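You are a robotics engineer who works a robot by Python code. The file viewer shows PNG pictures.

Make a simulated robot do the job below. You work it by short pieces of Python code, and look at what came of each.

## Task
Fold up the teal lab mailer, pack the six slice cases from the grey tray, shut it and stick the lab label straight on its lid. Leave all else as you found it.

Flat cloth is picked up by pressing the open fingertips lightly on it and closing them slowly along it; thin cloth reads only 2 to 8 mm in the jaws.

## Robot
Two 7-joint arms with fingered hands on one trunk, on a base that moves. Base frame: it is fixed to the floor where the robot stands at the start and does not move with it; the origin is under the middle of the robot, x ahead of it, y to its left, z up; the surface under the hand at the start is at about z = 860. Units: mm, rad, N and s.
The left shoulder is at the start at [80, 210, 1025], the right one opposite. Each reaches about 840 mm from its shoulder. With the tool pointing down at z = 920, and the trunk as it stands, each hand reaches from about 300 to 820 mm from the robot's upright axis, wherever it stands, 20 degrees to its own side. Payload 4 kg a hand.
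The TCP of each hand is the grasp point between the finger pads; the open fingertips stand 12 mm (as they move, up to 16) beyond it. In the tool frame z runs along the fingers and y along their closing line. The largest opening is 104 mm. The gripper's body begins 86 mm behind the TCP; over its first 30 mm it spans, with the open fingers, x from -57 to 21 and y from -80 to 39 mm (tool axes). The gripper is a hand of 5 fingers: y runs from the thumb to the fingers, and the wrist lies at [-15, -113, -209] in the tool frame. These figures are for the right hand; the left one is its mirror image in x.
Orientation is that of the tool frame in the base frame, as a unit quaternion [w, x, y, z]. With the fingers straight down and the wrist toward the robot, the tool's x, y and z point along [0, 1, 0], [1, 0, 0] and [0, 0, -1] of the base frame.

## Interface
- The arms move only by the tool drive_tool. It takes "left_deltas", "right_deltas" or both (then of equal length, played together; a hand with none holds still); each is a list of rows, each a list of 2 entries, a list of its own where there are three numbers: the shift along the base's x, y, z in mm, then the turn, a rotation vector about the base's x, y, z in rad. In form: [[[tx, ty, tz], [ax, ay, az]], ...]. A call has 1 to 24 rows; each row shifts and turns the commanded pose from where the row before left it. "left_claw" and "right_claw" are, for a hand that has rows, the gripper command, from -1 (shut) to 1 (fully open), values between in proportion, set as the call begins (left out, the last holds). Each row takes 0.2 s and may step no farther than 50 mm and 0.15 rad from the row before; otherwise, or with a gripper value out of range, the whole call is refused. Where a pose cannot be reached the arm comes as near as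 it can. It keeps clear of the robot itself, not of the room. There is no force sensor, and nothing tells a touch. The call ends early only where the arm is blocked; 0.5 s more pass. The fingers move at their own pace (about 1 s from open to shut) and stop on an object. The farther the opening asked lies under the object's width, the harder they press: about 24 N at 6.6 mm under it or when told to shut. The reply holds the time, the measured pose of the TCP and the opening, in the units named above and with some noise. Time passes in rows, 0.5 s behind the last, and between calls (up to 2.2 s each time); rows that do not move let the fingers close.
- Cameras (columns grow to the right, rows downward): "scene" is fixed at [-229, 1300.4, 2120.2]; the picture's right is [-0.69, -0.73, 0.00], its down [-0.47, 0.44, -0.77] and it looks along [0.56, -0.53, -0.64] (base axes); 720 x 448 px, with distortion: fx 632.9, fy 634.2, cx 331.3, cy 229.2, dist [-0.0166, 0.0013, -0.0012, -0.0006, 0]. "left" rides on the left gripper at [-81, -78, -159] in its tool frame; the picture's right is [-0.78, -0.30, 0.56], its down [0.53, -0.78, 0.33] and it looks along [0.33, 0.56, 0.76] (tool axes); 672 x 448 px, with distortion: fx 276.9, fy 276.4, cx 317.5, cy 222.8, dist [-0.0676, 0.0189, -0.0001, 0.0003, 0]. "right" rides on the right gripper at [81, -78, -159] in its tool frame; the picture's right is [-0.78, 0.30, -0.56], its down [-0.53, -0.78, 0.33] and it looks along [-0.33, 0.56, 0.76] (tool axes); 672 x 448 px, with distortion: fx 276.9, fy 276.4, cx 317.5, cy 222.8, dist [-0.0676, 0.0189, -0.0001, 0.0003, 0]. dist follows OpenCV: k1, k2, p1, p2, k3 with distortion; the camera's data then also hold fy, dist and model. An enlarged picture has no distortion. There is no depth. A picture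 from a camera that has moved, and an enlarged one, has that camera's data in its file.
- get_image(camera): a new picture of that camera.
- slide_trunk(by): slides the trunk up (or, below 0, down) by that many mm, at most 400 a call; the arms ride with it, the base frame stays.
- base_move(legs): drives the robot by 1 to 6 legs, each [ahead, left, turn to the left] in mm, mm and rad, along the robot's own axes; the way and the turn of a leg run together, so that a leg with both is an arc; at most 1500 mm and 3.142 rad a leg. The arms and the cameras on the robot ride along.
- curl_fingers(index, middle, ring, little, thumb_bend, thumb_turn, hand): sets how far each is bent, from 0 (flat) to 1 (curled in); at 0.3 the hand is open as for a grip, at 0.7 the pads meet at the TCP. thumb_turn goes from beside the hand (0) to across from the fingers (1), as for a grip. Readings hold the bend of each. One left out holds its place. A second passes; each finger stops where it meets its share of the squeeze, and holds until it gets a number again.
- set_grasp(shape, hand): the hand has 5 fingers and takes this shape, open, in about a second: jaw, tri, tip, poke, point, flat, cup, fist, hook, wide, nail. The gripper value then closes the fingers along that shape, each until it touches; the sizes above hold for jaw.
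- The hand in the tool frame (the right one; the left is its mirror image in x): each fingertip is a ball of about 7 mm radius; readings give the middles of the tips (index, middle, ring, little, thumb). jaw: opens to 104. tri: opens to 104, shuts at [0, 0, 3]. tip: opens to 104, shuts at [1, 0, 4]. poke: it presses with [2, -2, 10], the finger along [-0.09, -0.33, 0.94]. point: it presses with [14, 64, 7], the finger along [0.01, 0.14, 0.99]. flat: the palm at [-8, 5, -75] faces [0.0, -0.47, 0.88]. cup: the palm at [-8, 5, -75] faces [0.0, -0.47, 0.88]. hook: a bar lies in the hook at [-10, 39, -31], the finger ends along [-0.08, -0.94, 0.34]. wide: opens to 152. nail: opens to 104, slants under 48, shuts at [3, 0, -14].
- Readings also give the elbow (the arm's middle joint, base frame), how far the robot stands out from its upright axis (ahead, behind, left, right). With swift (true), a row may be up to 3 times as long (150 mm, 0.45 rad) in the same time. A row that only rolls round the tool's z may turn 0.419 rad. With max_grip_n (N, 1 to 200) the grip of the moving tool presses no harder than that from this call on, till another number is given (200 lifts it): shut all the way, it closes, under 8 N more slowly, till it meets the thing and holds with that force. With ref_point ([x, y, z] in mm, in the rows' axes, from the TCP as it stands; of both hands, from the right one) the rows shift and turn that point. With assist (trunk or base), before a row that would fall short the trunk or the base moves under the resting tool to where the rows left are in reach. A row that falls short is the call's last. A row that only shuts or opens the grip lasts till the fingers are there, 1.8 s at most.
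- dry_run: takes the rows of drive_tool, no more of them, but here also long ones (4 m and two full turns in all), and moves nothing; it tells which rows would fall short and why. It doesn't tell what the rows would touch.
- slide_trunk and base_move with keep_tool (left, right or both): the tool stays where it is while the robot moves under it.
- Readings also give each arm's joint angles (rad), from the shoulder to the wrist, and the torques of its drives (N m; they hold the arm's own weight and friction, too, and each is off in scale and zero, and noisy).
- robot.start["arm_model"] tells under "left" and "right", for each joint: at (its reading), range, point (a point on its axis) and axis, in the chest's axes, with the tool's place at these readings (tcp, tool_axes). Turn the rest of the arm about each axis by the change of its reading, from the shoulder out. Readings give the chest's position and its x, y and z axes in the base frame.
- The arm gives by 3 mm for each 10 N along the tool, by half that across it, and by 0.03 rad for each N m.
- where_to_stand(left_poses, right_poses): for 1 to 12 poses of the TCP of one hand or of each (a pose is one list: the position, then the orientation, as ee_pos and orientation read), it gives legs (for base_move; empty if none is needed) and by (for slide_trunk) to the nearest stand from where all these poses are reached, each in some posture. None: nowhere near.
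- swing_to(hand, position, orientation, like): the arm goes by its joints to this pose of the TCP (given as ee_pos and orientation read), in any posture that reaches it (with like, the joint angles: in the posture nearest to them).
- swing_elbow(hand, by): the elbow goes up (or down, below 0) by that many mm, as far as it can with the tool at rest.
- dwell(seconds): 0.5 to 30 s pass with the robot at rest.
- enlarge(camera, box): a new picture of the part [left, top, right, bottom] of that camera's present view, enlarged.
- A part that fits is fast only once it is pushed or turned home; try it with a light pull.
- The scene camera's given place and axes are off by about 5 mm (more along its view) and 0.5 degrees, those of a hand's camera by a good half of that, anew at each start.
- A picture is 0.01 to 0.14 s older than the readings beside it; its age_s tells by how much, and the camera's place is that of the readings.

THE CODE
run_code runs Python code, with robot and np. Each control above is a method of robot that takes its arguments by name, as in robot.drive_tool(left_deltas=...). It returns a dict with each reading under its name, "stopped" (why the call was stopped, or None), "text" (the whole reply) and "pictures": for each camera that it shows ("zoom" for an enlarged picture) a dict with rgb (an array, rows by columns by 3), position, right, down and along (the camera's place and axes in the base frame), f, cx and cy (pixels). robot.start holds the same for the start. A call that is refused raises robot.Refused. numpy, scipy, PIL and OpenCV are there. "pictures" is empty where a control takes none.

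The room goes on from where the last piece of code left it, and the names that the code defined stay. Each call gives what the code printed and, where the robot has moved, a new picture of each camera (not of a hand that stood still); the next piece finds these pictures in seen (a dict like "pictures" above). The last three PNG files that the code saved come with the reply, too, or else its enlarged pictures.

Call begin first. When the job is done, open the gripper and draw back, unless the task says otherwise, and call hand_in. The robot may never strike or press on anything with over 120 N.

Request:
begin()

```text
The code runs in /workdir/runs/start0.
clock: 0.0
left_ee_pos: [409.8, 369.5, 1089.6]
left_orientation: [0.0, 0.707, 0.707, -0.001]
left_gripper_width: 103.8
left_shape: jaw
left_bend: [0.3, 0.3, 0.3, 0.3, 0.3, 0.97]
left_fingertips: [[-6.1, 57.8, 2.6], [10.9, 59.3, 3.9], [28.0, 60.0, 0.4], [43.3, 56.8, -19.1], [1.1, -58.6, 2.3]]
left_joint angles: [1.218, 1.705, -0.525, 1.602, 1.475, -2.012, 0.351]
left_joint torques: [0.11, 11.64, 3.84, -1.34, -0.36, 0.92, 0.04]
left_elbow: [173.0, 495.7, 1046.9]
right_ee_pos: [599.3, -61.7, 1109.8]
right_orientation: [0.0, 0.707, 0.707, -0.001]
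right_gripper_width: 103.8
right_shape: jaw
right_bend: [0.3, 0.3, 0.3, 0.3, 0.3, 0.97]
right_fingertips: [[6.0, 57.9, 2.7], [-10.8, 59.2, 3.4], [-27.9, 58.6, -0.3], [-42.5, 56.9, -18.6], [0.1, -59.0, 2.3]]
right_joint angles: [-0.349, 1.709, 0.056, 0.944, -0.286, -2.012, 0.131]
right_joint torques: [0.2, 14.74, -0.79, 3.46, -0.06, 0.79, -0.08]
right_elbow: [359.7, -105.7, 1046.2]
trunk travel left (down, up): [-400.0, 440.0]
robot x, y, heading: [2.3, -0.2, -0.002]
stands out: [675.0, 270.0, 562.0, 291.0]
chest position: [3.6, 0.9, 1025.5]
chest axes: [[1.0, 0.0, -0.0027], [0.0, 1.0, -0.0014], [0.0027, 0.0014, 1.0]]
at 0 s; pictures: scene, right, left
```

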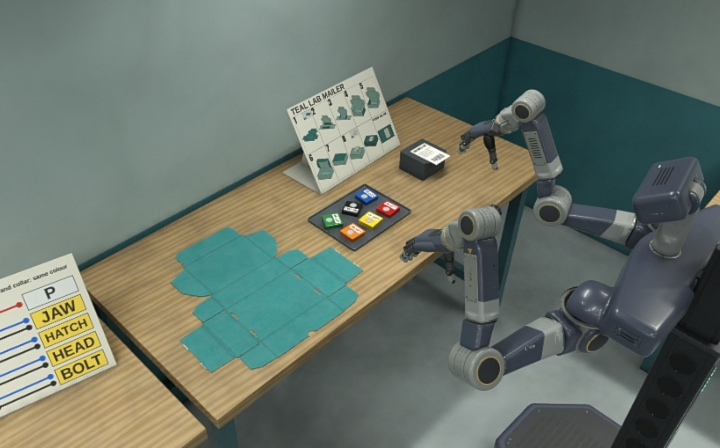

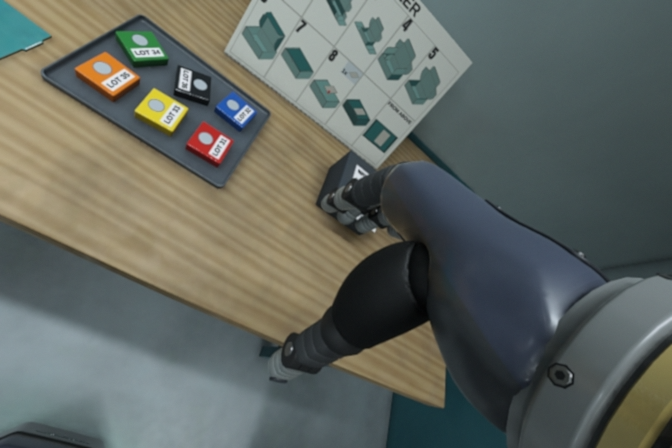

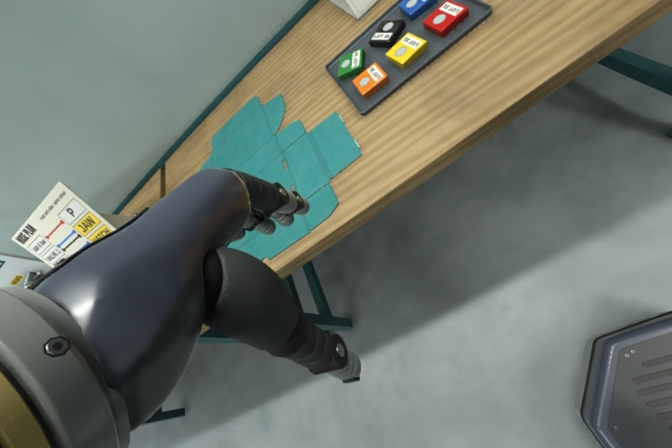

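```python
import numpy as np, cv2
from PIL import Image
print(robot.start.keys())
print(robot.start['arm_model'])
def save(p,name):
    Image.fromarray(p['rgb'] if isinstance(p,dict) else p).save(name)
r=robot.enlarge(camera='scene',box=[275,60,415,200]); save(r['pictures']['zoom'],'a.png'); print(r['text']); print({k:v for k,v in r['pictures']['zoom'].items() if k!='rgb'}, r['pictures']['zoom']['rgb'].shape)
r=robot.enlarge(camera='scene',box=[160,215,380,385]); save(r['pictures']['zoom'],'b.png')
r=robot.enlarge(camera='right',box=[215,0,485,180]); save(r['pictures']['zoom'],'c.png')
```

```text
dict_keys(['stopped', 'text', 'clock', 'left_ee_pos', 'left_orientation', 'left_gripper_width', 'left_shape', 'left_bend', 'left_fingertips', 'left_joint angles', 'left_joint torques', 'left_elbow', 'right_ee_pos', 'right_orientation', 'right_gripper_width', 'right_shape', 'right_bend', 'right_fingertips', 'right_joint angles', 'right_joint torques', 'right_elbow', 'trunk travel left (down, up)', 'robot x, y, heading', 'stands out', 'chest position', 'chest axes', 'pictures', 'arm_model'])
{'left': {'at': [1.21894, 1.70484, -0.52465, 1.60256, 1.4755, -2.01306, 0.35046], 'range': [[-1.8675, 1.8675], [-1.15192, 2.16421], [-2.56563, 2.56563], [0.03491, 2.56563], [-2.86234, 2.86234], [-2.00713, 2.00713], [-3.00197, 3.00197]], 'point': [[77.0, 208.5, 70.6], [77.2, 208.6, 0.6], [107.9, 292.3, 12.8], [171.0, 493.2, 24.2], [203.9, 444.9, 102.9], [289.0, 381.3, 277.1], [331.4, 381.4, 221.3]], 'axis': [[-0.0027, -0.0014, 1.0], [0.9387, -0.3446, 0.0021], [-0.3411, -0.9301, -0.1358], [0.8369, -0.2348, -0.4944], [-0.417, 0.3116, -0.8538], [-0.2733, -0.9389, -0.2092], [-0.605, -0.0014, 0.7962]], 'slides': [False, False, False, False, False, False, False], 'tcp': [403.3, 366.7, 68.3], 'tool_axes':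 [[-0.0001, 1.0, 0.0017], [1.0, 0.0001, 0.004], [0.004, 0.0017, -1.0]]}, 'right': {'at': [-0.34854, 1.7085, 0.05637, 0.94352, -0.28588, -2.01202, 0.13055], 'range': [[-1.8675, 1.8675], [-1.15192, 2.16421], [-2.56563, 2.56563], [0.03491, 2.56563], [-2.86234, 2.86234], [-2.00713, 2.00713], [-3.00197, 3.00197]], 'point': [[77.0, -211.5, 70.0], [77.2, -211.4, 0.0], [161.0, -181.0, 12.6], [358.6, -108.0, 22.3], [386.0, -103.5, 116.4], [478.8, -79.7, 296.5], [521.2, -79.6, 240.7]], 'axis': [[0.0027, 0.0014, -1.0], [0.3416, -0.9399, -0.0004], [0.9306, 0.3381, 0.1403], [0.3485, -0.9356, -0.0562], [0.4553, 0.1166, 0.8827], [0.1032, -0.9916, 0.0777], [0.6053, 0.0006, -0.796]], 'slides': [False, False, False, False, False, False, False], 'tcp': [593.2, -64.5, 87.7], 'tool_axes': [[0.0004, 1.0, 0.001], [1.0, -0.0004, 0.0043], [0.0043, 0.001, -1.0]]}}
3.22 times; it has an f, cx and cy of its own
{'position': array([-229. , 1300.4, 2120.2]), 'right': array([-0.6852, -0.7284,  0.    ]), 'down': array([-0.4666,  0.4389, -0.7679]), 'along': array([ 0.5594, -0.5261, -0.6405]), 'f': 2037.4, 'cx': 315.7, 'cy': 543.7, 'age_s': 0.103} (450, 720, 3)
at 0 s; pictures: a.png, b.png, c.png
```

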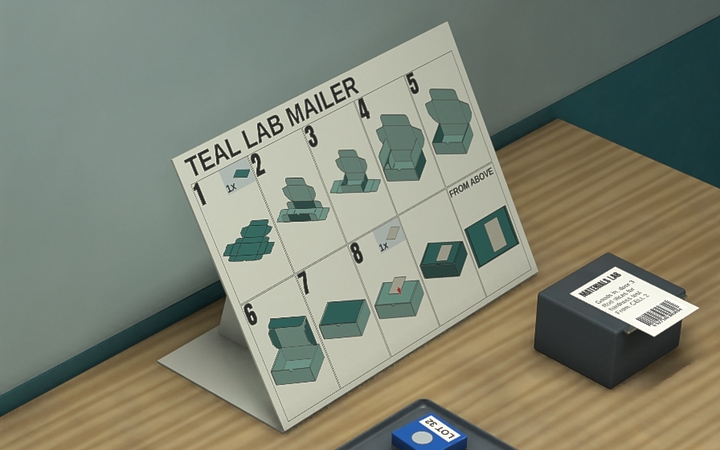

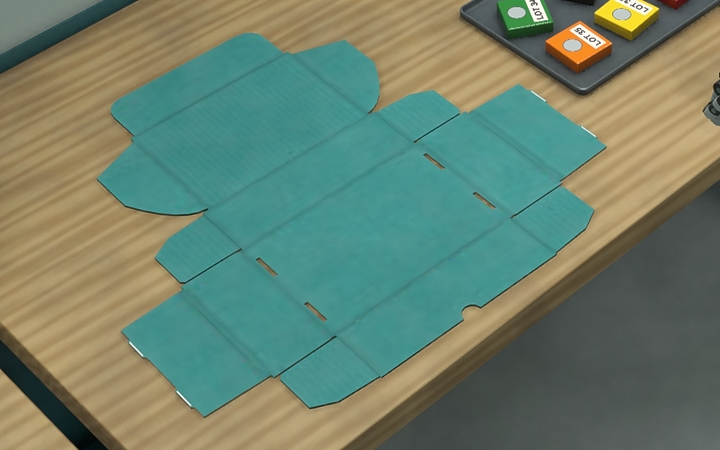

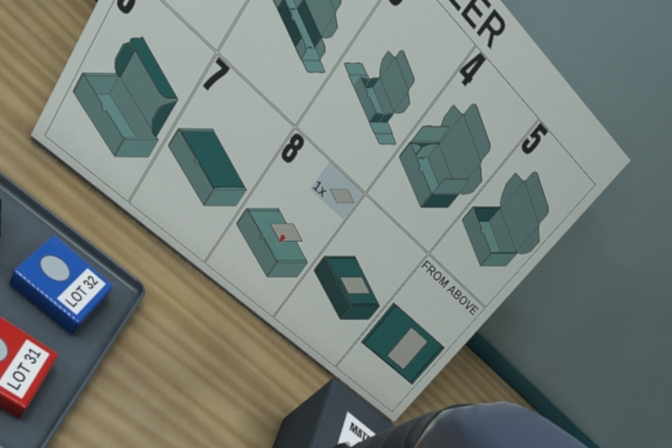

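```python
def zoom(cam,box,name=None):
    r=robot.enlarge(camera=cam,box=[int(b) for b in box]); p=r['pictures']['zoom']
    if name: save(p,name)
    return p
p1=zoom('scene',[290,85,395,150],'a.png')
p2=zoom('scene',[300,115,405,190],'b.png')
print({k:v for k,v in robot.start['pictures']['scene'].items() if k!='rgb'})
print({k:v for k,v in robot.start['pictures']['left'].items() if k!='rgb'})
def proj(p,P):
    P=np.asarray(P,float); d=P-np.array(p['position'])
    x=d@np.array(p['right']); y=d@np.array(p['down']); z=d@np.array(p['along'])
    x=x/z; y=y/z
    if 'dist' in p and p['dist'] is not None:
        k1,k2,p1,p2,k3=p['dist']; r2=x*x+y*y; s=1+k1*r2+k2*r2*r2+k3*r2**3
        x,y=x*s+2*p1*x*y+p2*(r2+2*x*x), y*s+p1*(r2+2*y*y)+2*p2*x*y
    return np.stack([p['f']*x+p['cx'],p.get('fy',p['f'])*y+p['cy']],-1)
def ray(p,uv):
    u,v=uv
    x=(u-p['cx'])/p['f']; y=(v-p['cy'])/p.get('fy',p['f'])
    if 'dist' in p and p['dist'] is not None:
        k1,k2,p1,p2,k3=p['dist']; x0,y0=x,y
        for i in range(30):
            r2=x*x+y*y; s=1+k1*r2+k2*r2*r2+k3*r2**3
            x=(x0-(2*p1*x*y+p2*(r2+2*x*x)))/s; y=(y0-(p1*(r2+2*y*y)+2*p2*x*y))/s
    d=x*np.array(p['right'])+y*np.array(p['down'])+np.array(p['along'])
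    return np.array(p['position'],float),d/np.linalg.norm(d)
def onz(p,uv,z):
    o,d=ray(p,uv); return o+d*(z-o[2])/d[2]
def tri(*obs):
    A=np.zeros((3,3)); b=np.zeros(3); rs=[ray(p,uv) for p,uv in obs]
    for o,d in rs:
        M=np.eye(3)-np.outer(d,d); A+=M; b+=M@o
    X=np.linalg.solve(A,b)
    return X,[round(float(np.linalg.norm(np.cross(X-o,d))),1) for o,d in rs]
def ortho(p,x0,x1,y0,y1,z,s=2,grid=50,name=None):
    # image up=+x, left=+y
    ys=np.arange(y1,y0,-1/s); xs=np.arange(x1,x0,-1/s)
    X,Y=np.meshgrid(xs,ys,indexing='ij'); P=np.stack([X,Y,np.full_like(X,z)],-1)
    uv=proj(p,P).astype(np.float32)
    im=cv2.remap(p['rgb'],uv[...,0],uv[...,1],cv2.INTER_CUBIC)
    if grid:
        ov=im.copy()
        for x in range(int(np.ceil(x0/grid)*grid),int(x1)+1,grid):
            r=int(round((x1-x)*s)); cv2.line(ov,(0,r),(im.shape[1],r),(255,255,0),1); cv2.putText(im,str(x),(2,r-2),0,0.4,(255,0,0),1)
        for y in range(int(np.ceil(y0/grid)*grid),int(y1)+1,grid):
            c=int(round((y1-y)*s)); cv2.line(ov,(c,0),(c,im.shape[0]),(255,255,0),1); cv2.putText(im,str(y),(c+2,12),0,0.4,(255,0,0),1)
        im=cv2.addWeighted(im,0.75,ov,0.25,0)
    if name: save(im,name)
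    return im
ortho(robot.start['pictures']['scene'],350,1150,-400,1100,860,s=0.9,grid=100,name='c.png')
```

```text
{'position': array([-229. , 1300.4, 2120.2]), 'right': array([-0.6852, -0.7284,  0.    ]), 'down': array([-0.4666,  0.4389, -0.7679]), 'along': array([ 0.5594, -0.5261, -0.6405]), 'f': 632.9, 'cx': 331.3, 'cy': 229.2, 'fy': 634.2, 'dist': array([-0.0166,  0.0013, -0.0012, -0.0006,  0.    ]), 'model': 'radial', 'age_s': 0.103}
{'position': array([ 331.7,  289.9, 1249.7]), 'right': array([-0.2974, -0.7774, -0.5542]), 'down': array([-0.7766,  0.5347, -0.333 ]), 'along': array([ 0.5553,  0.3314, -0.7628]), 'f': 276.9, 'cx': 317.5, 'cy': 222.8, 'fy': 276.4, 'dist': array([-0.0676,  0.0189, -0.0001,  0.0003,  0.    ]), 'model': 'radial', 'age_s': 0.117}
at 0 s; pictures: a.png, b.png, c.png
```

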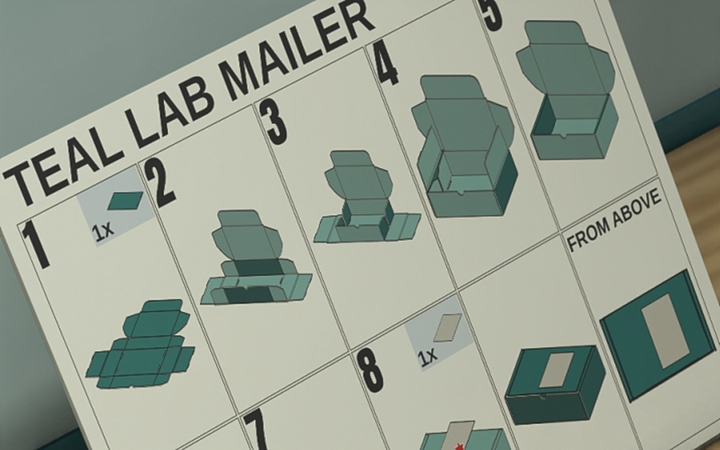

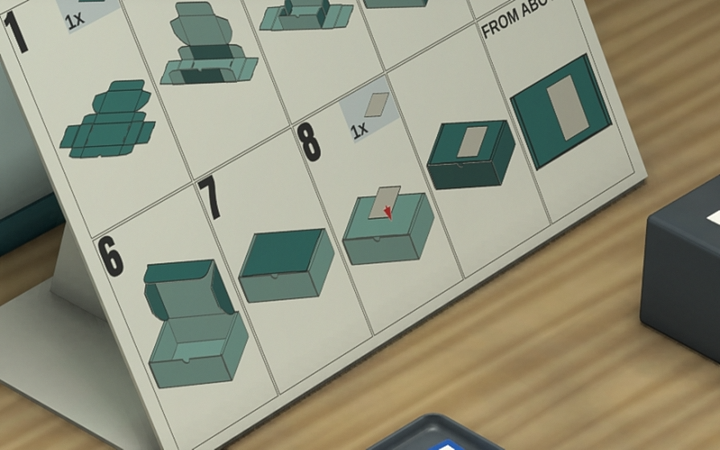

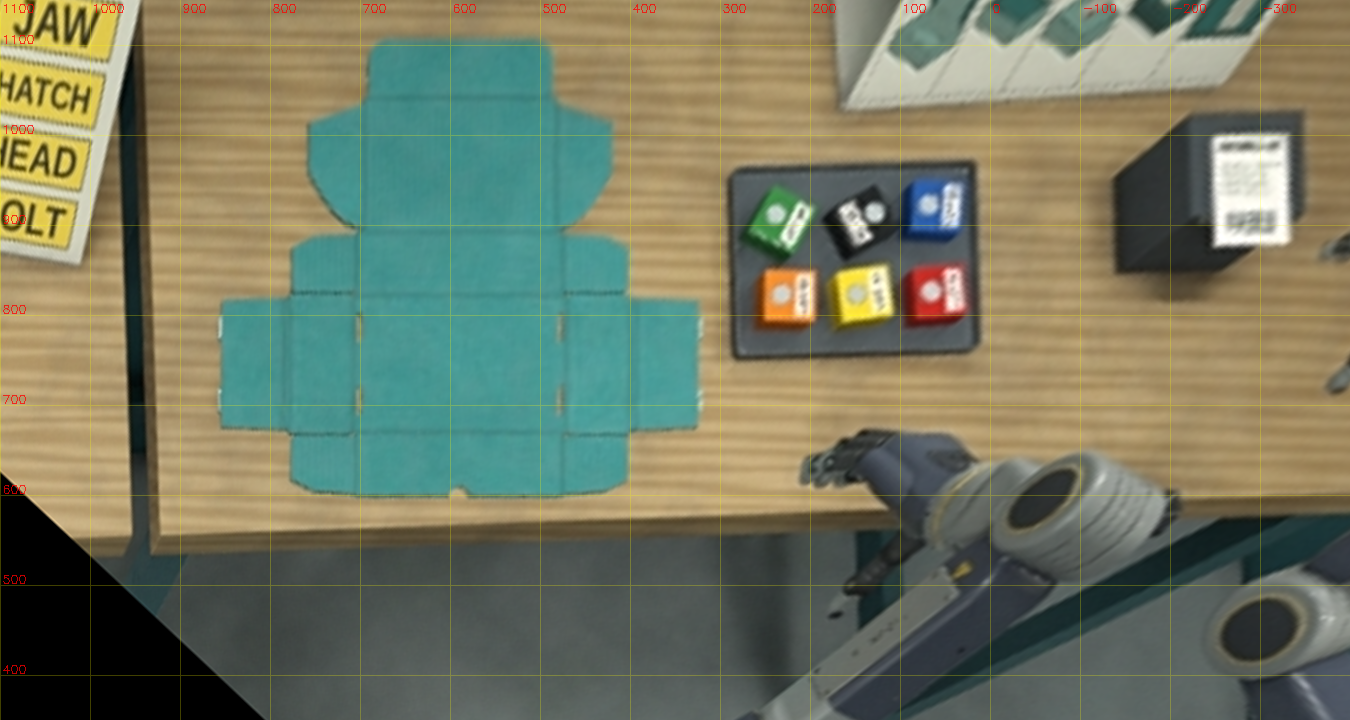

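```python
SC=robot.start['pictures']['scene']
def mosaic(x0,x1,y0,y1,z,s=2,grid=50,name=None,cam='scene',w=120,ref=None):
    ref=ref or robot.get_image(camera=cam)['pictures'][cam]
    c=proj(ref,np.array([[x,y,z] for x in (x0,x1) for y in (y0,y1)],float))
    u0,v0=c.min(0); u1,v1=c.max(0)
    H,W=ref['rgb'].shape[:2]
    h=int(w*H/W)
    ys=np.arange(y1,y0,-1/s); xs=np.arange(x1,x0,-1/s)
    X,Y=np.meshgrid(xs,ys,indexing='ij'); P=np.stack([X,Y,np.full_like(X,z)],-1)
    out=np.zeros(X.shape+(3,),np.uint8); best=np.zeros(X.shape)
    uvr=proj(ref,P)
    for u in np.arange(max(0,u0),min(W,u1),w*0.9):
        for v in np.arange(max(0,v0),min(H,v1),h*0.9):
            u_=min(u,W-w); v_=min(v,H-h)
            if not ((uvr[...,0]>u)&(uvr[...,0]<u+w)&(uvr[...,1]>v)&(uvr[...,1]<v+h)).any(): continue
            p=zoom(cam,[u_,v_,u_+w,v_+h])
            uv=proj(p,P).astype(np.float32)
            im=cv2.remap(p['rgb'],uv[...,0],uv[...,1],cv2.INTER_CUBIC)
            hh,ww=p['rgb'].shape[:2]
            m=np.minimum(np.minimum(uv[...,0],ww-1-uv[...,0]),np.minimum(uv[...,1],hh-1-uv[...,1]))
            k=m>best; out[k]=im[k]; best[k]=m[k]
    im=out
    if grid:
        ov=im.copy()
        for x in range(int(np.ceil(x0/grid)*grid),int(x1)+1,grid):
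            r=int(round((x1-x)*s)); cv2.line(ov,(0,r),(im.shape[1],r),(255,255,0),1); cv2.putText(im,str(x),(2,r-2),0,0.4,(255,0,0),1)
        for y in range(int(np.ceil(y0/grid)*grid),int(y1)+1,grid):
            c=int(round((y1-y)*s)); cv2.line(ov,(c,0),(c,im.shape[0]),(255,255,0),1); cv2.putText(im,str(y),(c+2,12),0,0.4,(255,0,0),1)
        im=cv2.addWeighted(im,0.85,ov,0.15,0)
    if name: save(im,name)
    return im
M0=mosaic(570,1130,300,880,862,s=2,name='a.png')
zoom('scene',[175,310,265,375],'b.png')
zoom('scene',[280,240,370,300],'c.png')
```

```text
at 0 s; pictures: a.png, b.png, c.png
```

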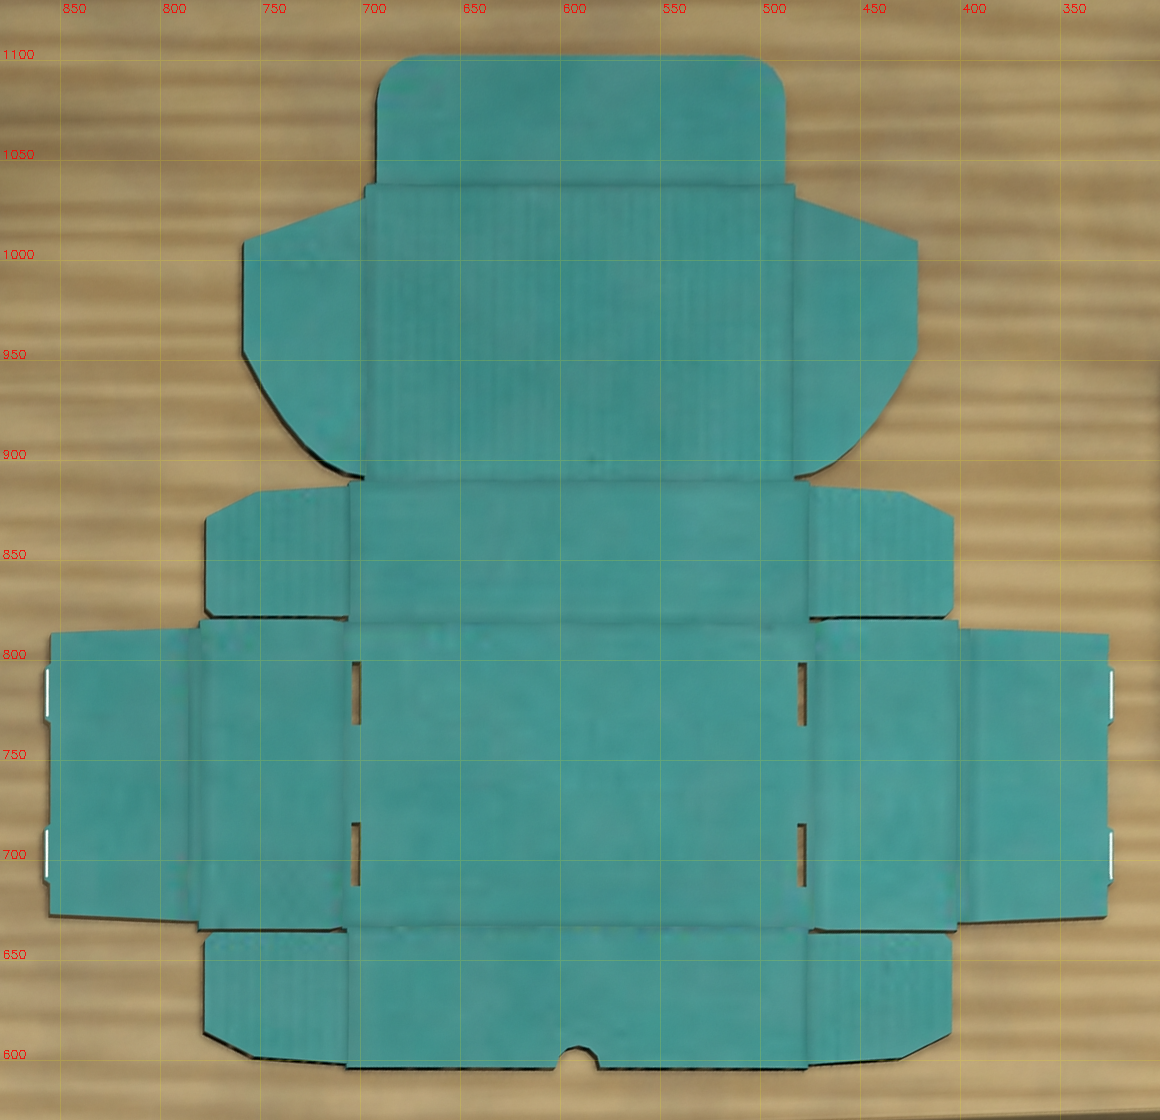

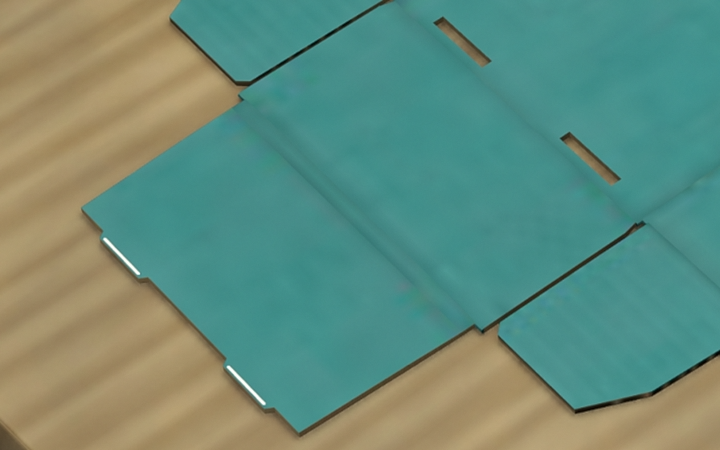

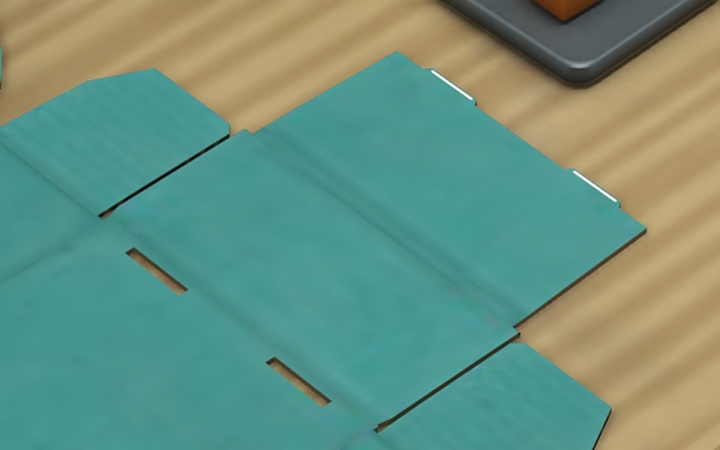

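```python
import time
t=time.time()
r=robot.slide_trunk(by=150)
print(r['text'], time.time()-t)
r=robot.base_move(legs=[[0,590,0]])
print(r['text'], time.time()-t)
```

```text
clock: 2.4
left_ee_pos: [410.1, 369.3, 1239.5]
left_orientation: [0.0, 0.707, 0.707, -0.002]
left_gripper_width: 103.8
left_shape: jaw
left_bend: [0.3, 0.3, 0.3, 0.3, 0.3, 0.97]
left_fingertips: [[-6.1, 57.8, 2.6], [10.9, 59.3, 3.9], [28.0, 60.0, 0.4], [43.3, 56.8, -19.1], [1.1, -58.6, 2.3]]
left_joint angles: [1.216, 1.702, -0.525, 1.604, 1.473, -2.014, 0.353]
left_joint torques: [-0.18, 12.29, 3.8, -1.65, -0.25, 0.78, 0.03]
left_elbow: [175.3, 494.9, 1198.4]
right_ee_pos: [601.0, -60.3, 1258.0]
right_orientation: [0.0, 0.707, 0.707, -0.001]
right_gripper_width: 103.8
right_shape: jaw
right_bend: [0.3, 0.3, 0.3, 0.3, 0.3, 0.97]
right_fingertips: [[6.0, 57.9, 2.7], [-10.8, 59.2, 3.4], [-27.9, 58.6, -0.3], [-42.5, 56.9, -18.6], [0.1, -59.0, 2.3]]
right_joint angles: [-0.349, 1.707, 0.058, 0.944, -0.288, -2.011, 0.129]
right_joint torques: [0.09, 15.03, -0.59, 2.65, -0.03, 0.75, -0.04]
right_elbow: [359.3, -107.1, 1195.4]
trunk travel left (down, up): [-550.0, 290.0]
robot x, y, heading: [2.3, -0.2, -0.002]
stands out: [676.0, 270.0, 563.0, 291.0]
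chest position: [4.2, 2.8, 1173.4]
chest axes: [[1.0, 0.0, -0.0029], [0.0, 1.0, -0.0015], [0.0029, 0.0015, 1.0]] 3.129279375076294
clock: 6.5
left_ee_pos: [409.1, 954.2, 1238.6]
left_orientation: [0.001, 0.707, 0.707, -0.002]
left_gripper_width: 103.8
left_shape: jaw
left_bend: [0.3, 0.3, 0.3, 0.3, 0.3, 0.97]
left_fingertips: [[-6.1, 57.8, 2.6], [10.9, 59.3, 3.9], [28.0, 60.0, 0.4], [43.3, 56.8, -19.1], [1.1, -58.6, 2.3]]
left_joint angles: [1.218, 1.703, -0.524, 1.602, 1.475, -2.016, 0.351]
left_joint torques: [-0.25, 12.15, 3.6, -1.06, -0.35, 0.87, 0.09]
left_elbow: [173.5, 1077.9, 1196.8]
right_ee_pos: [599.8, 522.3, 1258.7]
right_orientation: [0.0, 0.707, 0.707, -0.001]
right_gripper_width: 103.8
right_shape: jaw
right_bend: [0.3, 0.3, 0.3, 0.3, 0.3, 0.97]
right_fingertips: [[6.0, 57.9, 2.7], [-10.8, 59.2, 3.4], [-27.9, 58.6, -0.3], [-42.5, 56.9, -18.6], [0.1, -59.0, 2.3]]
right_joint angles: [-0.351, 1.709, 0.056, 0.942, -0.288, -2.014, 0.129]
right_joint torques: [0.53, 14.51, -0.6, 3.2, 0.01, 0.75, -0.13]
right_elbow: [362.2, 474.3, 1197.1]
trunk travel left (down, up): [-550.0, 290.0]
robot x, y, heading: [1.7, 581.8, 0.001]
stands out: [675.0, 270.0, 563.0, 290.0]
chest position: [2.5, 584.0, 1175.2]
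chest axes: [[1.0, -0.0003, -0.0027], [0.0003, 1.0, -0.002], [0.0027, 0.002, 1.0]] 6.919741630554199
at 6 s; pictures: scene, right, left
```

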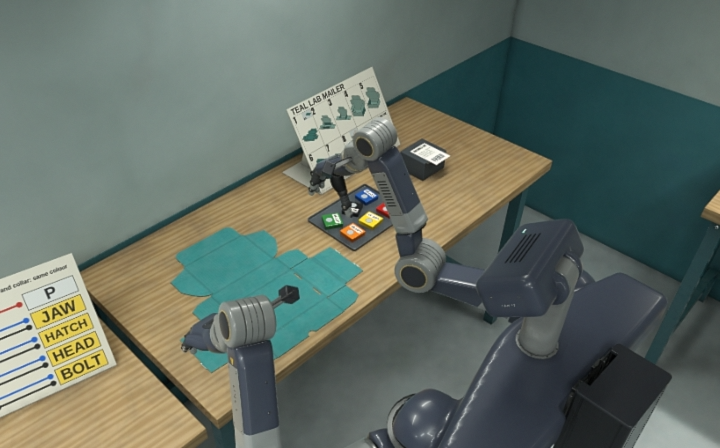

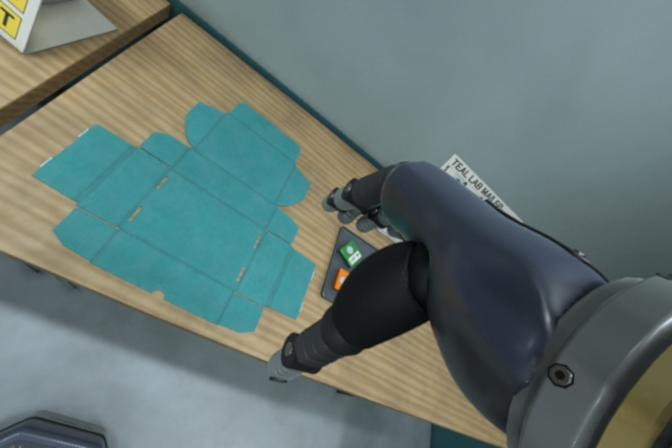

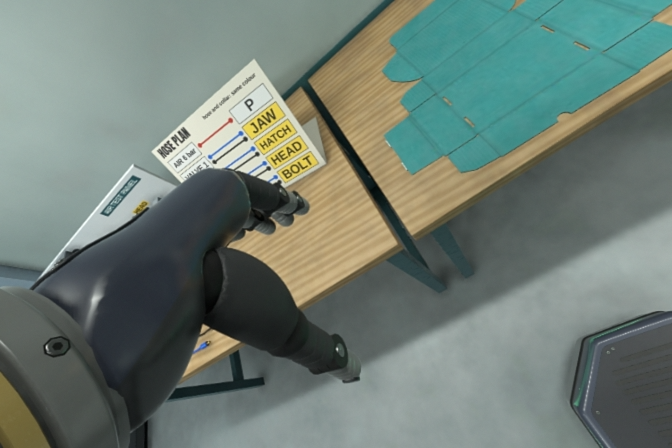

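```python
FT={}
for b in [0,0.1,0.2,0.3,0.4,0.5,0.6,0.7,0.8,0.9,1.0]:
    r=robot.curl_fingers(hand='right',index=b,middle=b,ring=b,little=b,thumb_bend=0,thumb_turn=0)
    FT[b]=r['right_fingertips']; print(b,r['right_bend'],r['right_fingertips'])
TT={}
r=robot.curl_fingers(hand='right',index=0,middle=0,ring=0,little=0)
for tt in [0,0.33,0.66,1.0]:
    for b in [0,0.3,0.6,1.0]:
        r=robot.curl_fingers(hand='right',thumb_bend=b,thumb_turn=tt)
        TT[(tt,b)]=r['right_fingertips'][4]; print(tt,b,r['right_bend'][4:],r['right_fingertips'][4])
r=robot.set_grasp(shape='nail',hand='right'); print(r['right_bend'],r['right_fingertips'],r['right_gripper_width'])
zoom('right',[230,140,430,400],'a.png')
zoom('scene',[290,150,380,225],'b.png')
```

```text
0 [0.15, 0.0, 0.0, 0.09, 0.04, 0.49] [[9.8, 77.9, -6.8], [-10.7, 106.0, -18.8], [-33.1, 97.8, -23.8], [-51.3, 69.1, -30.1], [71.4, -72.7, -30.0]]
0.1 [0.1, 0.09, 0.1, 0.07, 0.08, 0.12] [[9.3, 83.5, -11.1], [-10.7, 94.1, -9.4], [-30.8, 86.4, -13.0], [-49.6, 72.0, -31.0], [103.9, -50.7, -73.0]]
0.2 [0.21, 0.2, 0.2, 0.2, 0.0, 0.06] [[8.2, 70.7, -3.2], [-10.0, 76.1, -0.5], [-29.3, 73.9, -5.5], [-45.9, 63.0, -22.9], [107.0, -47.4, -90.7]]
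0.3 [0.31, 0.3, 0.3, 0.3, 0.0, 0.06] [[6.5, 56.8, 2.8], [-11.0, 58.8, 4.8], [-26.7, 60.2, -0.5], [-44.3, 55.9, -18.9], [107.0, -47.4, -90.7]]
0.4 [0.36, 0.4, 0.4, 0.39, 0.0, 0.06] [[5.6, 51.8, 4.2], [-11.6, 46.5, 5.0], [-26.2, 47.3, 0.4], [-43.2, 48.1, -15.1], [107.0, -47.4, -90.7]]
0.5 [0.5, 0.5, 0.5, 0.4, 0.0, 0.06] [[6.2, 33.1, 3.9], [-10.4, 33.0, 3.8], [-26.7, 33.9, 0.2], [-44.8, 47.3, -14.1], [107.0, -47.4, -90.7]]
0.6 [0.6, 0.6, 0.6, 0.47, 0.0, 0.06] [[5.9, 20.2, 4.2], [-11.1, 20.4, 4.3], [-28.2, 20.4, 0.3], [-45.5, 37.6, -11.4], [107.0, -47.4, -90.7]]
0.7 [0.69, 0.7, 0.7, 0.55, 0.0, 0.06] [[5.8, 7.7, 4.2], [-10.9, 7.2, 4.2], [-27.2, 6.7, 0.0], [-42.0, 25.2, -9.5], [107.0, -47.4, -90.7]]
0.8 [0.75, 0.79, 0.79, 0.59, 0.0, 0.06] [[5.7, -4.8, -3.7], [-10.7, -8.4, -13.2], [-24.9, -11.1, -16.8], [-40.8, 18.7, -9.4], [107.0, -47.4, -90.7]]
0.9 [0.83, 0.88, 0.88, 0.69, 0.0, 0.06] [[3.9, -15.2, -19.8], [-9.1, -15.1, -35.6], [-24.1, -18.0, -39.3], [-40.8, 7.4, -10.6], [107.0, -47.4, -90.7]]
1.0 [0.9, 0.98, 0.98, 0.71, 0.0, 0.06] [[3.7, -16.4, -37.8], [-9.1, -10.4, -55.4], [-25.1, -13.0, -59.7], [-40.0, 0.9, -10.7], [107.0, -47.4, -90.7]]
0 0 [0.0, 0.06] [107.0, -47.4, -90.7]
0 0.3 [0.29, 0.01] [108.1, -27.5, -80.3]
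0 0.6 [0.36, 0.12] [101.1, -4.6, -68.8]
0 1.0 [0.99, 0.22] [50.6, 42.7, -53.3]
0.33 0 [0.18, 0.28] [89.6, -55.1, -43.4]
0.33 0.3 [0.29, 0.31] [88.4, -48.0, -38.6]
0.33 0.6 [0.03, 0.27] [87.6, -34.5, -32.2]
0.33 1.0 [0.83, 0.29] [62.0, 16.6, -28.9]
0.66 0 [0.03, 0.46] [70.7, -72.6, -29.7]
0.66 0.3 [0.31, 0.68] [51.2, -60.2, -9.2]
0.66 0.6 [0.32, 0.75] [47.2, -37.2, -1.9]
0.66 1.0 [0.82, 0.45] [36.7, 17.6, -12.1]
1.0 0 [0.15, 0.52] [60.4, -65.3, -16.9]
1.0 0.3 [0.32, 0.99] [2.7, -59.4, 0.6]
1.0 0.6 [0.32, 1.0] [-3.5, -37.9, 5.0]
1.0 1.0 [0.75, 0.89] [3.1, 13.0, -2.6]
[0.3, 0.92, 0.92, 0.93, 0.34, 0.98] [[0.7, 60.2, 1.8], [-8.7, -3.7, -44.9], [-25.7, -6.0, -49.0], [-37.1, -8.8, -57.7], [0.1, -53.9, 2.7]] 92.8
at 43 s; pictures: scene, right, a.png, b.png
```

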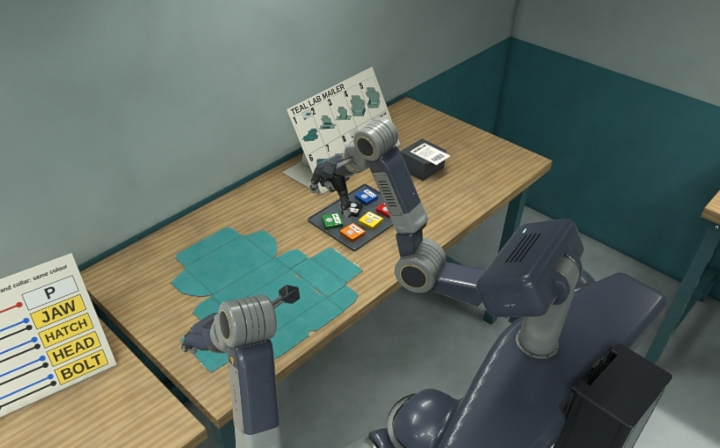

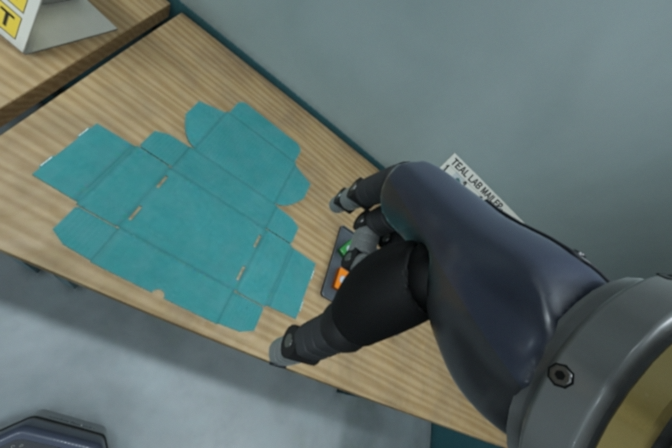

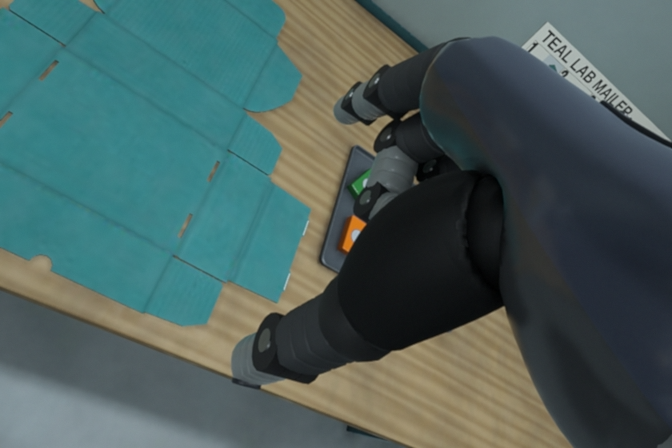

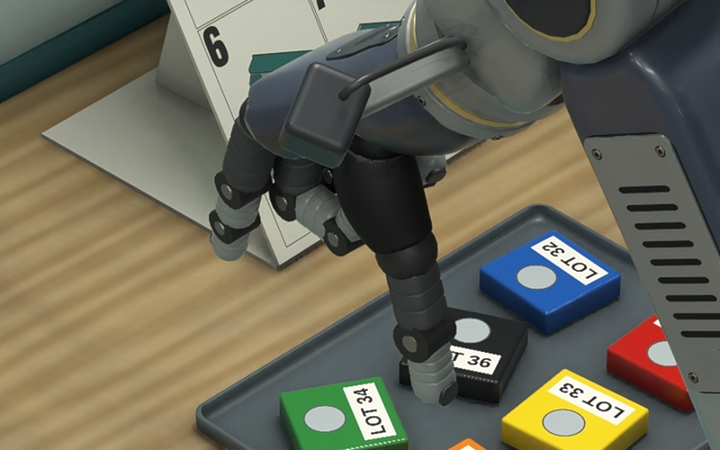

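```python
from scipy.spatial.transform import Rotation as Rot, Slerp
from scipy.optimize import least_squares
np.set_printoptions(precision=1,suppress=True,linewidth=160)
def q2R(q): return Rot.from_quat([q[1],q[2],q[3],q[0]])
def R2q(R):
    q=R.as_quat(); return [float(q[3]),float(q[0]),float(q[1]),float(q[2])]
S={'r':r}
def upd(r):
    S['r']=r
    if r.get('stopped'): print('STOPPED:',r['stopped'])
    return r
def pose(h): 
    r=S['r']; return np.array(r[h+'_ee_pos'],float),q2R(r[h+'_orientation'])
def tips(h):
    p,R=pose(h); return p+R.apply(np.array(S['r'][h+'_fingertips'],float))
Z=[[0,0,0],[0,0,0]]
def claw(h,v,n=3,**k):
    return upd(robot.drive_tool(**{h+'_deltas':[Z]*n,h+'_claw':v},**k))
for v in [0,-0.3,-0.6,-1]:
    r=claw('right',v,1); print(v,r['right_bend'],r['right_fingertips'][0],r['right_fingertips'][4],r['right_gripper_width'])
    if v==-0.6:
        zoom('right',[260,190,380,310],'a.png')
        zoom('scene',[295,165,370,215],'b.png')
print(r['text'])
```

```text
0 [0.71, 0.95, 0.97, 0.99, 0.41, 1.0] [2.7, 20.8, -11.6] [0.9, -20.8, -12.9] 35.3
-0.3 [0.66, 0.93, 0.95, 0.96, 0.42, 1.0] [1.4, 26.2, -13.8] [1.6, -25.7, -15.5] 39.5
-0.6 [0.73, 0.94, 0.95, 0.97, 0.5, 1.0] [3.4, 15.3, -14.2] [2.7, -15.9, -16.0] 19.5
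-1 [0.76, 0.93, 0.95, 0.96, 0.52, 1.0] [3.6, 5.0, -12.9] [1.7, -7.3, -14.2] 0.1
clock: 47.9
left_ee_pos: [410.1, 951.3, 1239.5]
left_orientation: [0.0, 0.707, 0.707, -0.001]
left_gripper_width: 103.8
left_shape: jaw
left_bend: [0.3, 0.3, 0.3, 0.3, 0.3, 0.97]
left_fingertips: [[-6.1, 57.8, 2.6], [10.9, 59.3, 3.9], [28.0, 60.0, 0.4], [43.3, 56.8, -19.1], [1.1, -58.6, 2.3]]
left_joint angles: [1.218, 1.703, -0.524, 1.6, 1.475, -2.016, 0.349]
left_joint torques: [0.2, 11.69, 3.93, -1.37, -0.42, 0.89, 0.07]
left_elbow: [173.5, 1077.9, 1196.8]
right_ee_pos: [596.9, 521.1, 1259.5]
right_orientation: [0.0, 0.707, 0.707, -0.001]
right_gripper_width: 0.1
right_shape: nail
right_bend: [0.76, 0.93, 0.95, 0.96, 0.52, 1.0]
right_fingertips: [[3.6, 5.0, -12.9], [-9.2, -3.5, -47.2], [-25.1, -7.7, -54.3], [-35.8, -7.8, -61.4], [1.7, -7.3, -14.2]]
right_joint angles: [-0.349, 1.709, 0.056, 0.949, -0.288, -2.019, 0.129]
right_joint torques: [0.21, 14.38, -0.46, 3.14, 0.02, 0.7, -0.06]
right_elbow: [360.8, 477.2, 1197.0]
right joints allow a turn about the tool's z of: [0.873, -1.396]
trunk travel left (down, up): [-550.0, 290.0]
robot x, y, heading: [1.7, 581.8, 0.001]
stands out: [648.0, 270.0, 563.0, 291.0]
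chest position: [2.9, 585.1, 1174.1]
chest axes: [[1.0, -0.0004, -0.0027], [0.0004, 1.0, -0.0014], [0.0027, 0.0014, 1.0]]
at 48 s; pictures: scene, right, a.png, b.png
```

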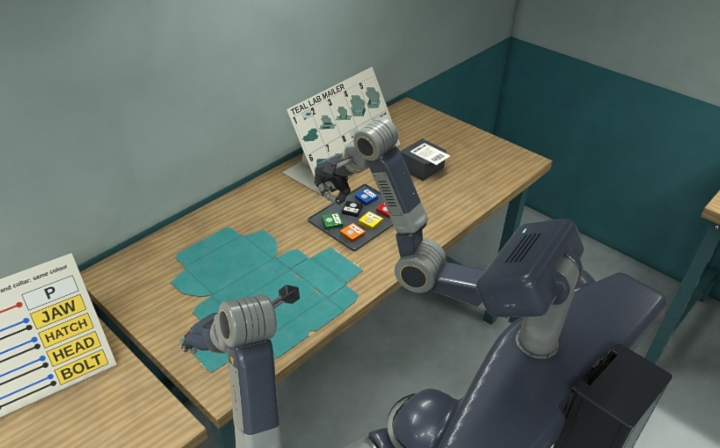

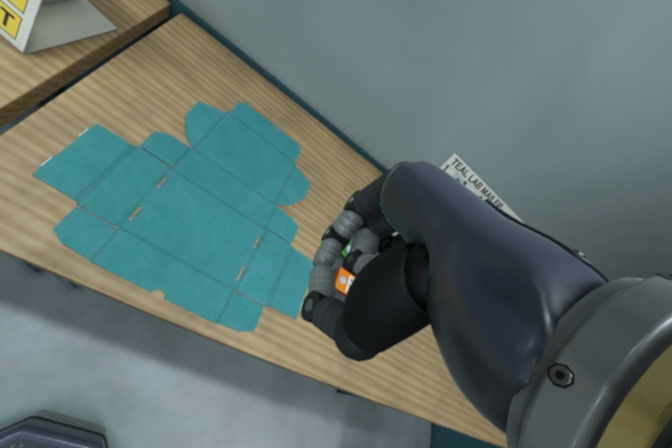

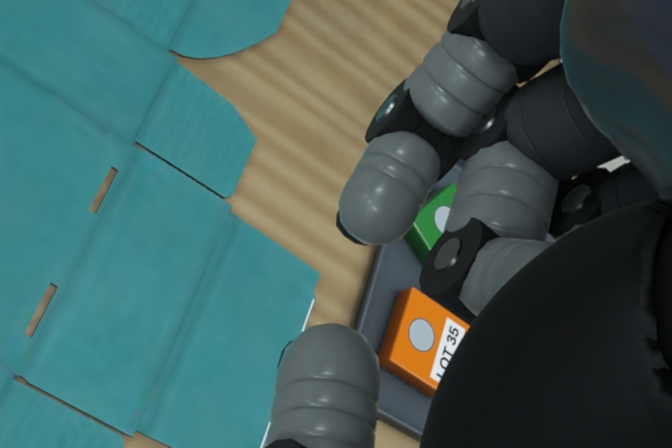

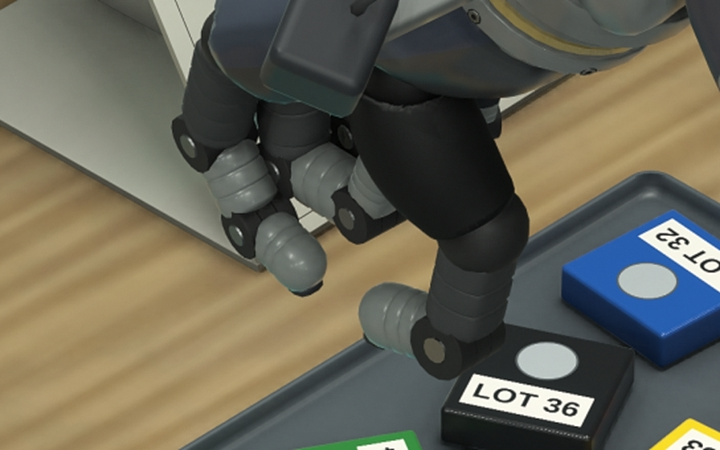

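```python
AM=robot.start['arm_model']
def chest():
    r=S['r']; return np.array(r['chest position'],float),np.array(r['chest axes'],float).T
def fk_c(h,q):
    m=AM[h]; Rr=np.eye(3); t=np.zeros(3); pts=[]
    for i in range(7):
        a=np.array(m['axis'][i]); a=a/np.linalg.norm(a); p=np.array(m['point'][i])
        pts.append(Rr@p+t)
        Ri=Rot.from_rotvec(a*(q[i]-m['at'][i])).as_matrix()
        t=Rr@(p-Ri@p)+t; Rr=Rr@Ri
    return Rr@np.array(m['tcp'])+t, Rr@np.array(m['tool_axes']).T, np.array(pts)
def fk(h,q,C=None):
    c,A=C or chest(); p,R,pts=fk_c(h,q); return c+A@p,A@R,c+pts@A.T
def ik(h,p,R,q0=None,C=None,wm=0.3):
    C=C or chest(); rg=np.array(AM[h]['range']); 
    q0=np.array(q0 if q0 is not None else S['r'][h+'_joint angles'],float); q0=np.clip(q0,rg[:,0]+1e-3,rg[:,1]-1e-3)
    Rm=R.as_matrix(); mid=rg.mean(1); hw=(rg[:,1]-rg[:,0])/2
    def f(q):
        pp,RR,_=fk(h,q,C)
        return np.r_[pp-p,200*Rot.from_matrix(RR@Rm.T).as_rotvec(),wm*10*((q-mid)/hw)**3]
    s=least_squares(f,q0,bounds=(rg[:,0],rg[:,1]),max_nfev=60)
    e=f(s.x); return s.x,float(np.linalg.norm(e[:6])),float(np.min(hw-np.abs(s.x-mid)))
RD=Rot.from_matrix(np.array([[0,1,0],[1,0,0],[0,0,-1]],float).T)
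def ori(yaw=0,pitch=0,roll=0):
    # yaw about base z (deg); pitch>0 tips fingers forward (toward tool +y); roll about tool y
    return Rot.from_euler('z',yaw,degrees=True)*RD*Rot.from_euler('x',-pitch,degrees=True)*Rot.from_euler('y',roll,degrees=True)
print(ori(0,30).apply([0,0,1]), ori(90).apply([0,1,0]), ori(0,0,30).apply([0,0,1]))
for h in ['left','right']:
    print(fk(h,S['r'][h+'_joint angles'])[0],pose(h)[0])
tests=[([590,590,865],ori(0)),([750,540,865],ori(45)),([745,330,865],ori(90)),([745,480,930],ori(90)),([950,420,865],ori(90)),([1100,590,865],ori(0)),([900,560,930],ori(0)),([745,480,930],ori(90,40))]
for x0 in [200,300]:
  for zs in [1175,1275,1375]:
    C=(np.array([x0,585,zs]),np.eye(3)); out=[]
    for p,R in tests:
        q,e,m=ik('right',np.array(p,float),R,C=C); out.append('%.0f/%.2f'%(e,m))
    print(x0,zs,out)
```

```text
[ 0.5  0.  -0.9] [0. 1. 0.] [ 0.   0.5 -0.9]
[ 406.3  952.3 1240.3] [ 410.1  951.3 1239.5]
[ 594.5  519.8 1261.1] [ 596.9  521.1 1259.5]
200 1175 ['0/0.32', '0/0.49', '0/0.41', '0/0.50', '64/0.00', '113/0.00', '0/0.75', '0/0.47']
200 1275 ['0/0.63', '0/0.75', '0/0.50', '0/0.41', '80/0.00', '137/0.00', '0/0.63', '0/0.42']
200 1375 ['0/0.93', '0/0.96', '0/0.23', '0/0.65', '106/0.00', '174/0.00', '0/0.28', '8/0.00']
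300 1175 ['0/0.14', '0/0.40', '0/0.53', '0/0.60', '1/0.03', '38/0.00', '0/0.61', '0/0.50']
300 1275 ['0/0.61', '0/0.74', '0/0.37', '0/0.44', '17/0.00', '59/0.00', '0/0.78', '0/0.45']
300 1375 ['0/0.88', '0/1.04', '0/0.50', '0/0.44', '43/0.00', '95/0.00', '0/1.00', '0/0.38']
at 48 s; pictures: none, as the robot has not moved
```

```python
L=robot.get_image(camera='left'); print(L.keys()); Lp=L['pictures']['left']
Rp=robot.get_image(camera='right')['pictures']['right']
print('leg feet',onz(Lp,(467,275),0),onz(Lp,(440,290),0))
for z in (150,250,350): print('base',z,onz(Lp,(583,337),z),onz(Lp,(570,405),z),onz(Lp,(660,312),z))
for i in range(6):
    r=upd(robot.dwell(seconds=0.5)); print(r['left_ee_pos'],r['right_ee_pos'],r['chest position'],r['right_orientation'])
pz=zoom('right',[20,90,330,340],'a.png')
pl=zoom('left',[370,0,672,200],'b.png')
im1=ortho(pz,570,1130,300,880,862,s=1); im2=ortho(pl,570,1130,300,880,862,s=1)
save(np.hstack([im1,im2]),'c.png')
```

```text
dict_keys(['stopped', 'text', 'taken', 'pictures'])
leg feet [629.6 880.7   0. ] [ 624.6 1018.9    0. ]
base 150 [259.3 683.7 150. ] [106.8 834.8 150. ] [252.2 478.5 150. ]
base 250 [265.2 698.8 250. ] [124.9 837.8 250. ] [258.7 510.  250. ]
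base 350 [271.1 713.8 350. ] [143.  840.7 350. ] [265.2 541.5 350. ]
[410.1, 951.3, 1239.5] [596.9, 521.1, 1259.5] [2.9, 585.1, 1174.1] [0.0, 0.707, 0.707, -0.001]
[410.1, 951.3, 1239.5] [596.9, 521.1, 1259.5] [2.9, 585.1, 1174.1] [0.0, 0.707, 0.707, -0.001]
[410.1, 951.3, 1239.5] [596.9, 521.1, 1259.5] [2.9, 585.1, 1174.1] [0.0, 0.707, 0.707, -0.001]
[410.1, 951.3, 1239.5] [596.9, 521.1, 1259.5] [2.9, 585.1, 1174.1] [0.0, 0.707, 0.707, -0.001]
[410.1, 951.3, 1239.5] [596.9, 521.1, 1259.5] [2.9, 585.1, 1174.1] [0.0, 0.707, 0.707, -0.001]
[410.1, 951.3, 1239.5] [596.9, 521.1, 1259.5] [2.9, 585.1, 1174.1] [0.0, 0.707, 0.707, -0.001]
at 52 s; pictures: scene, a.png, b.png, c.png
```

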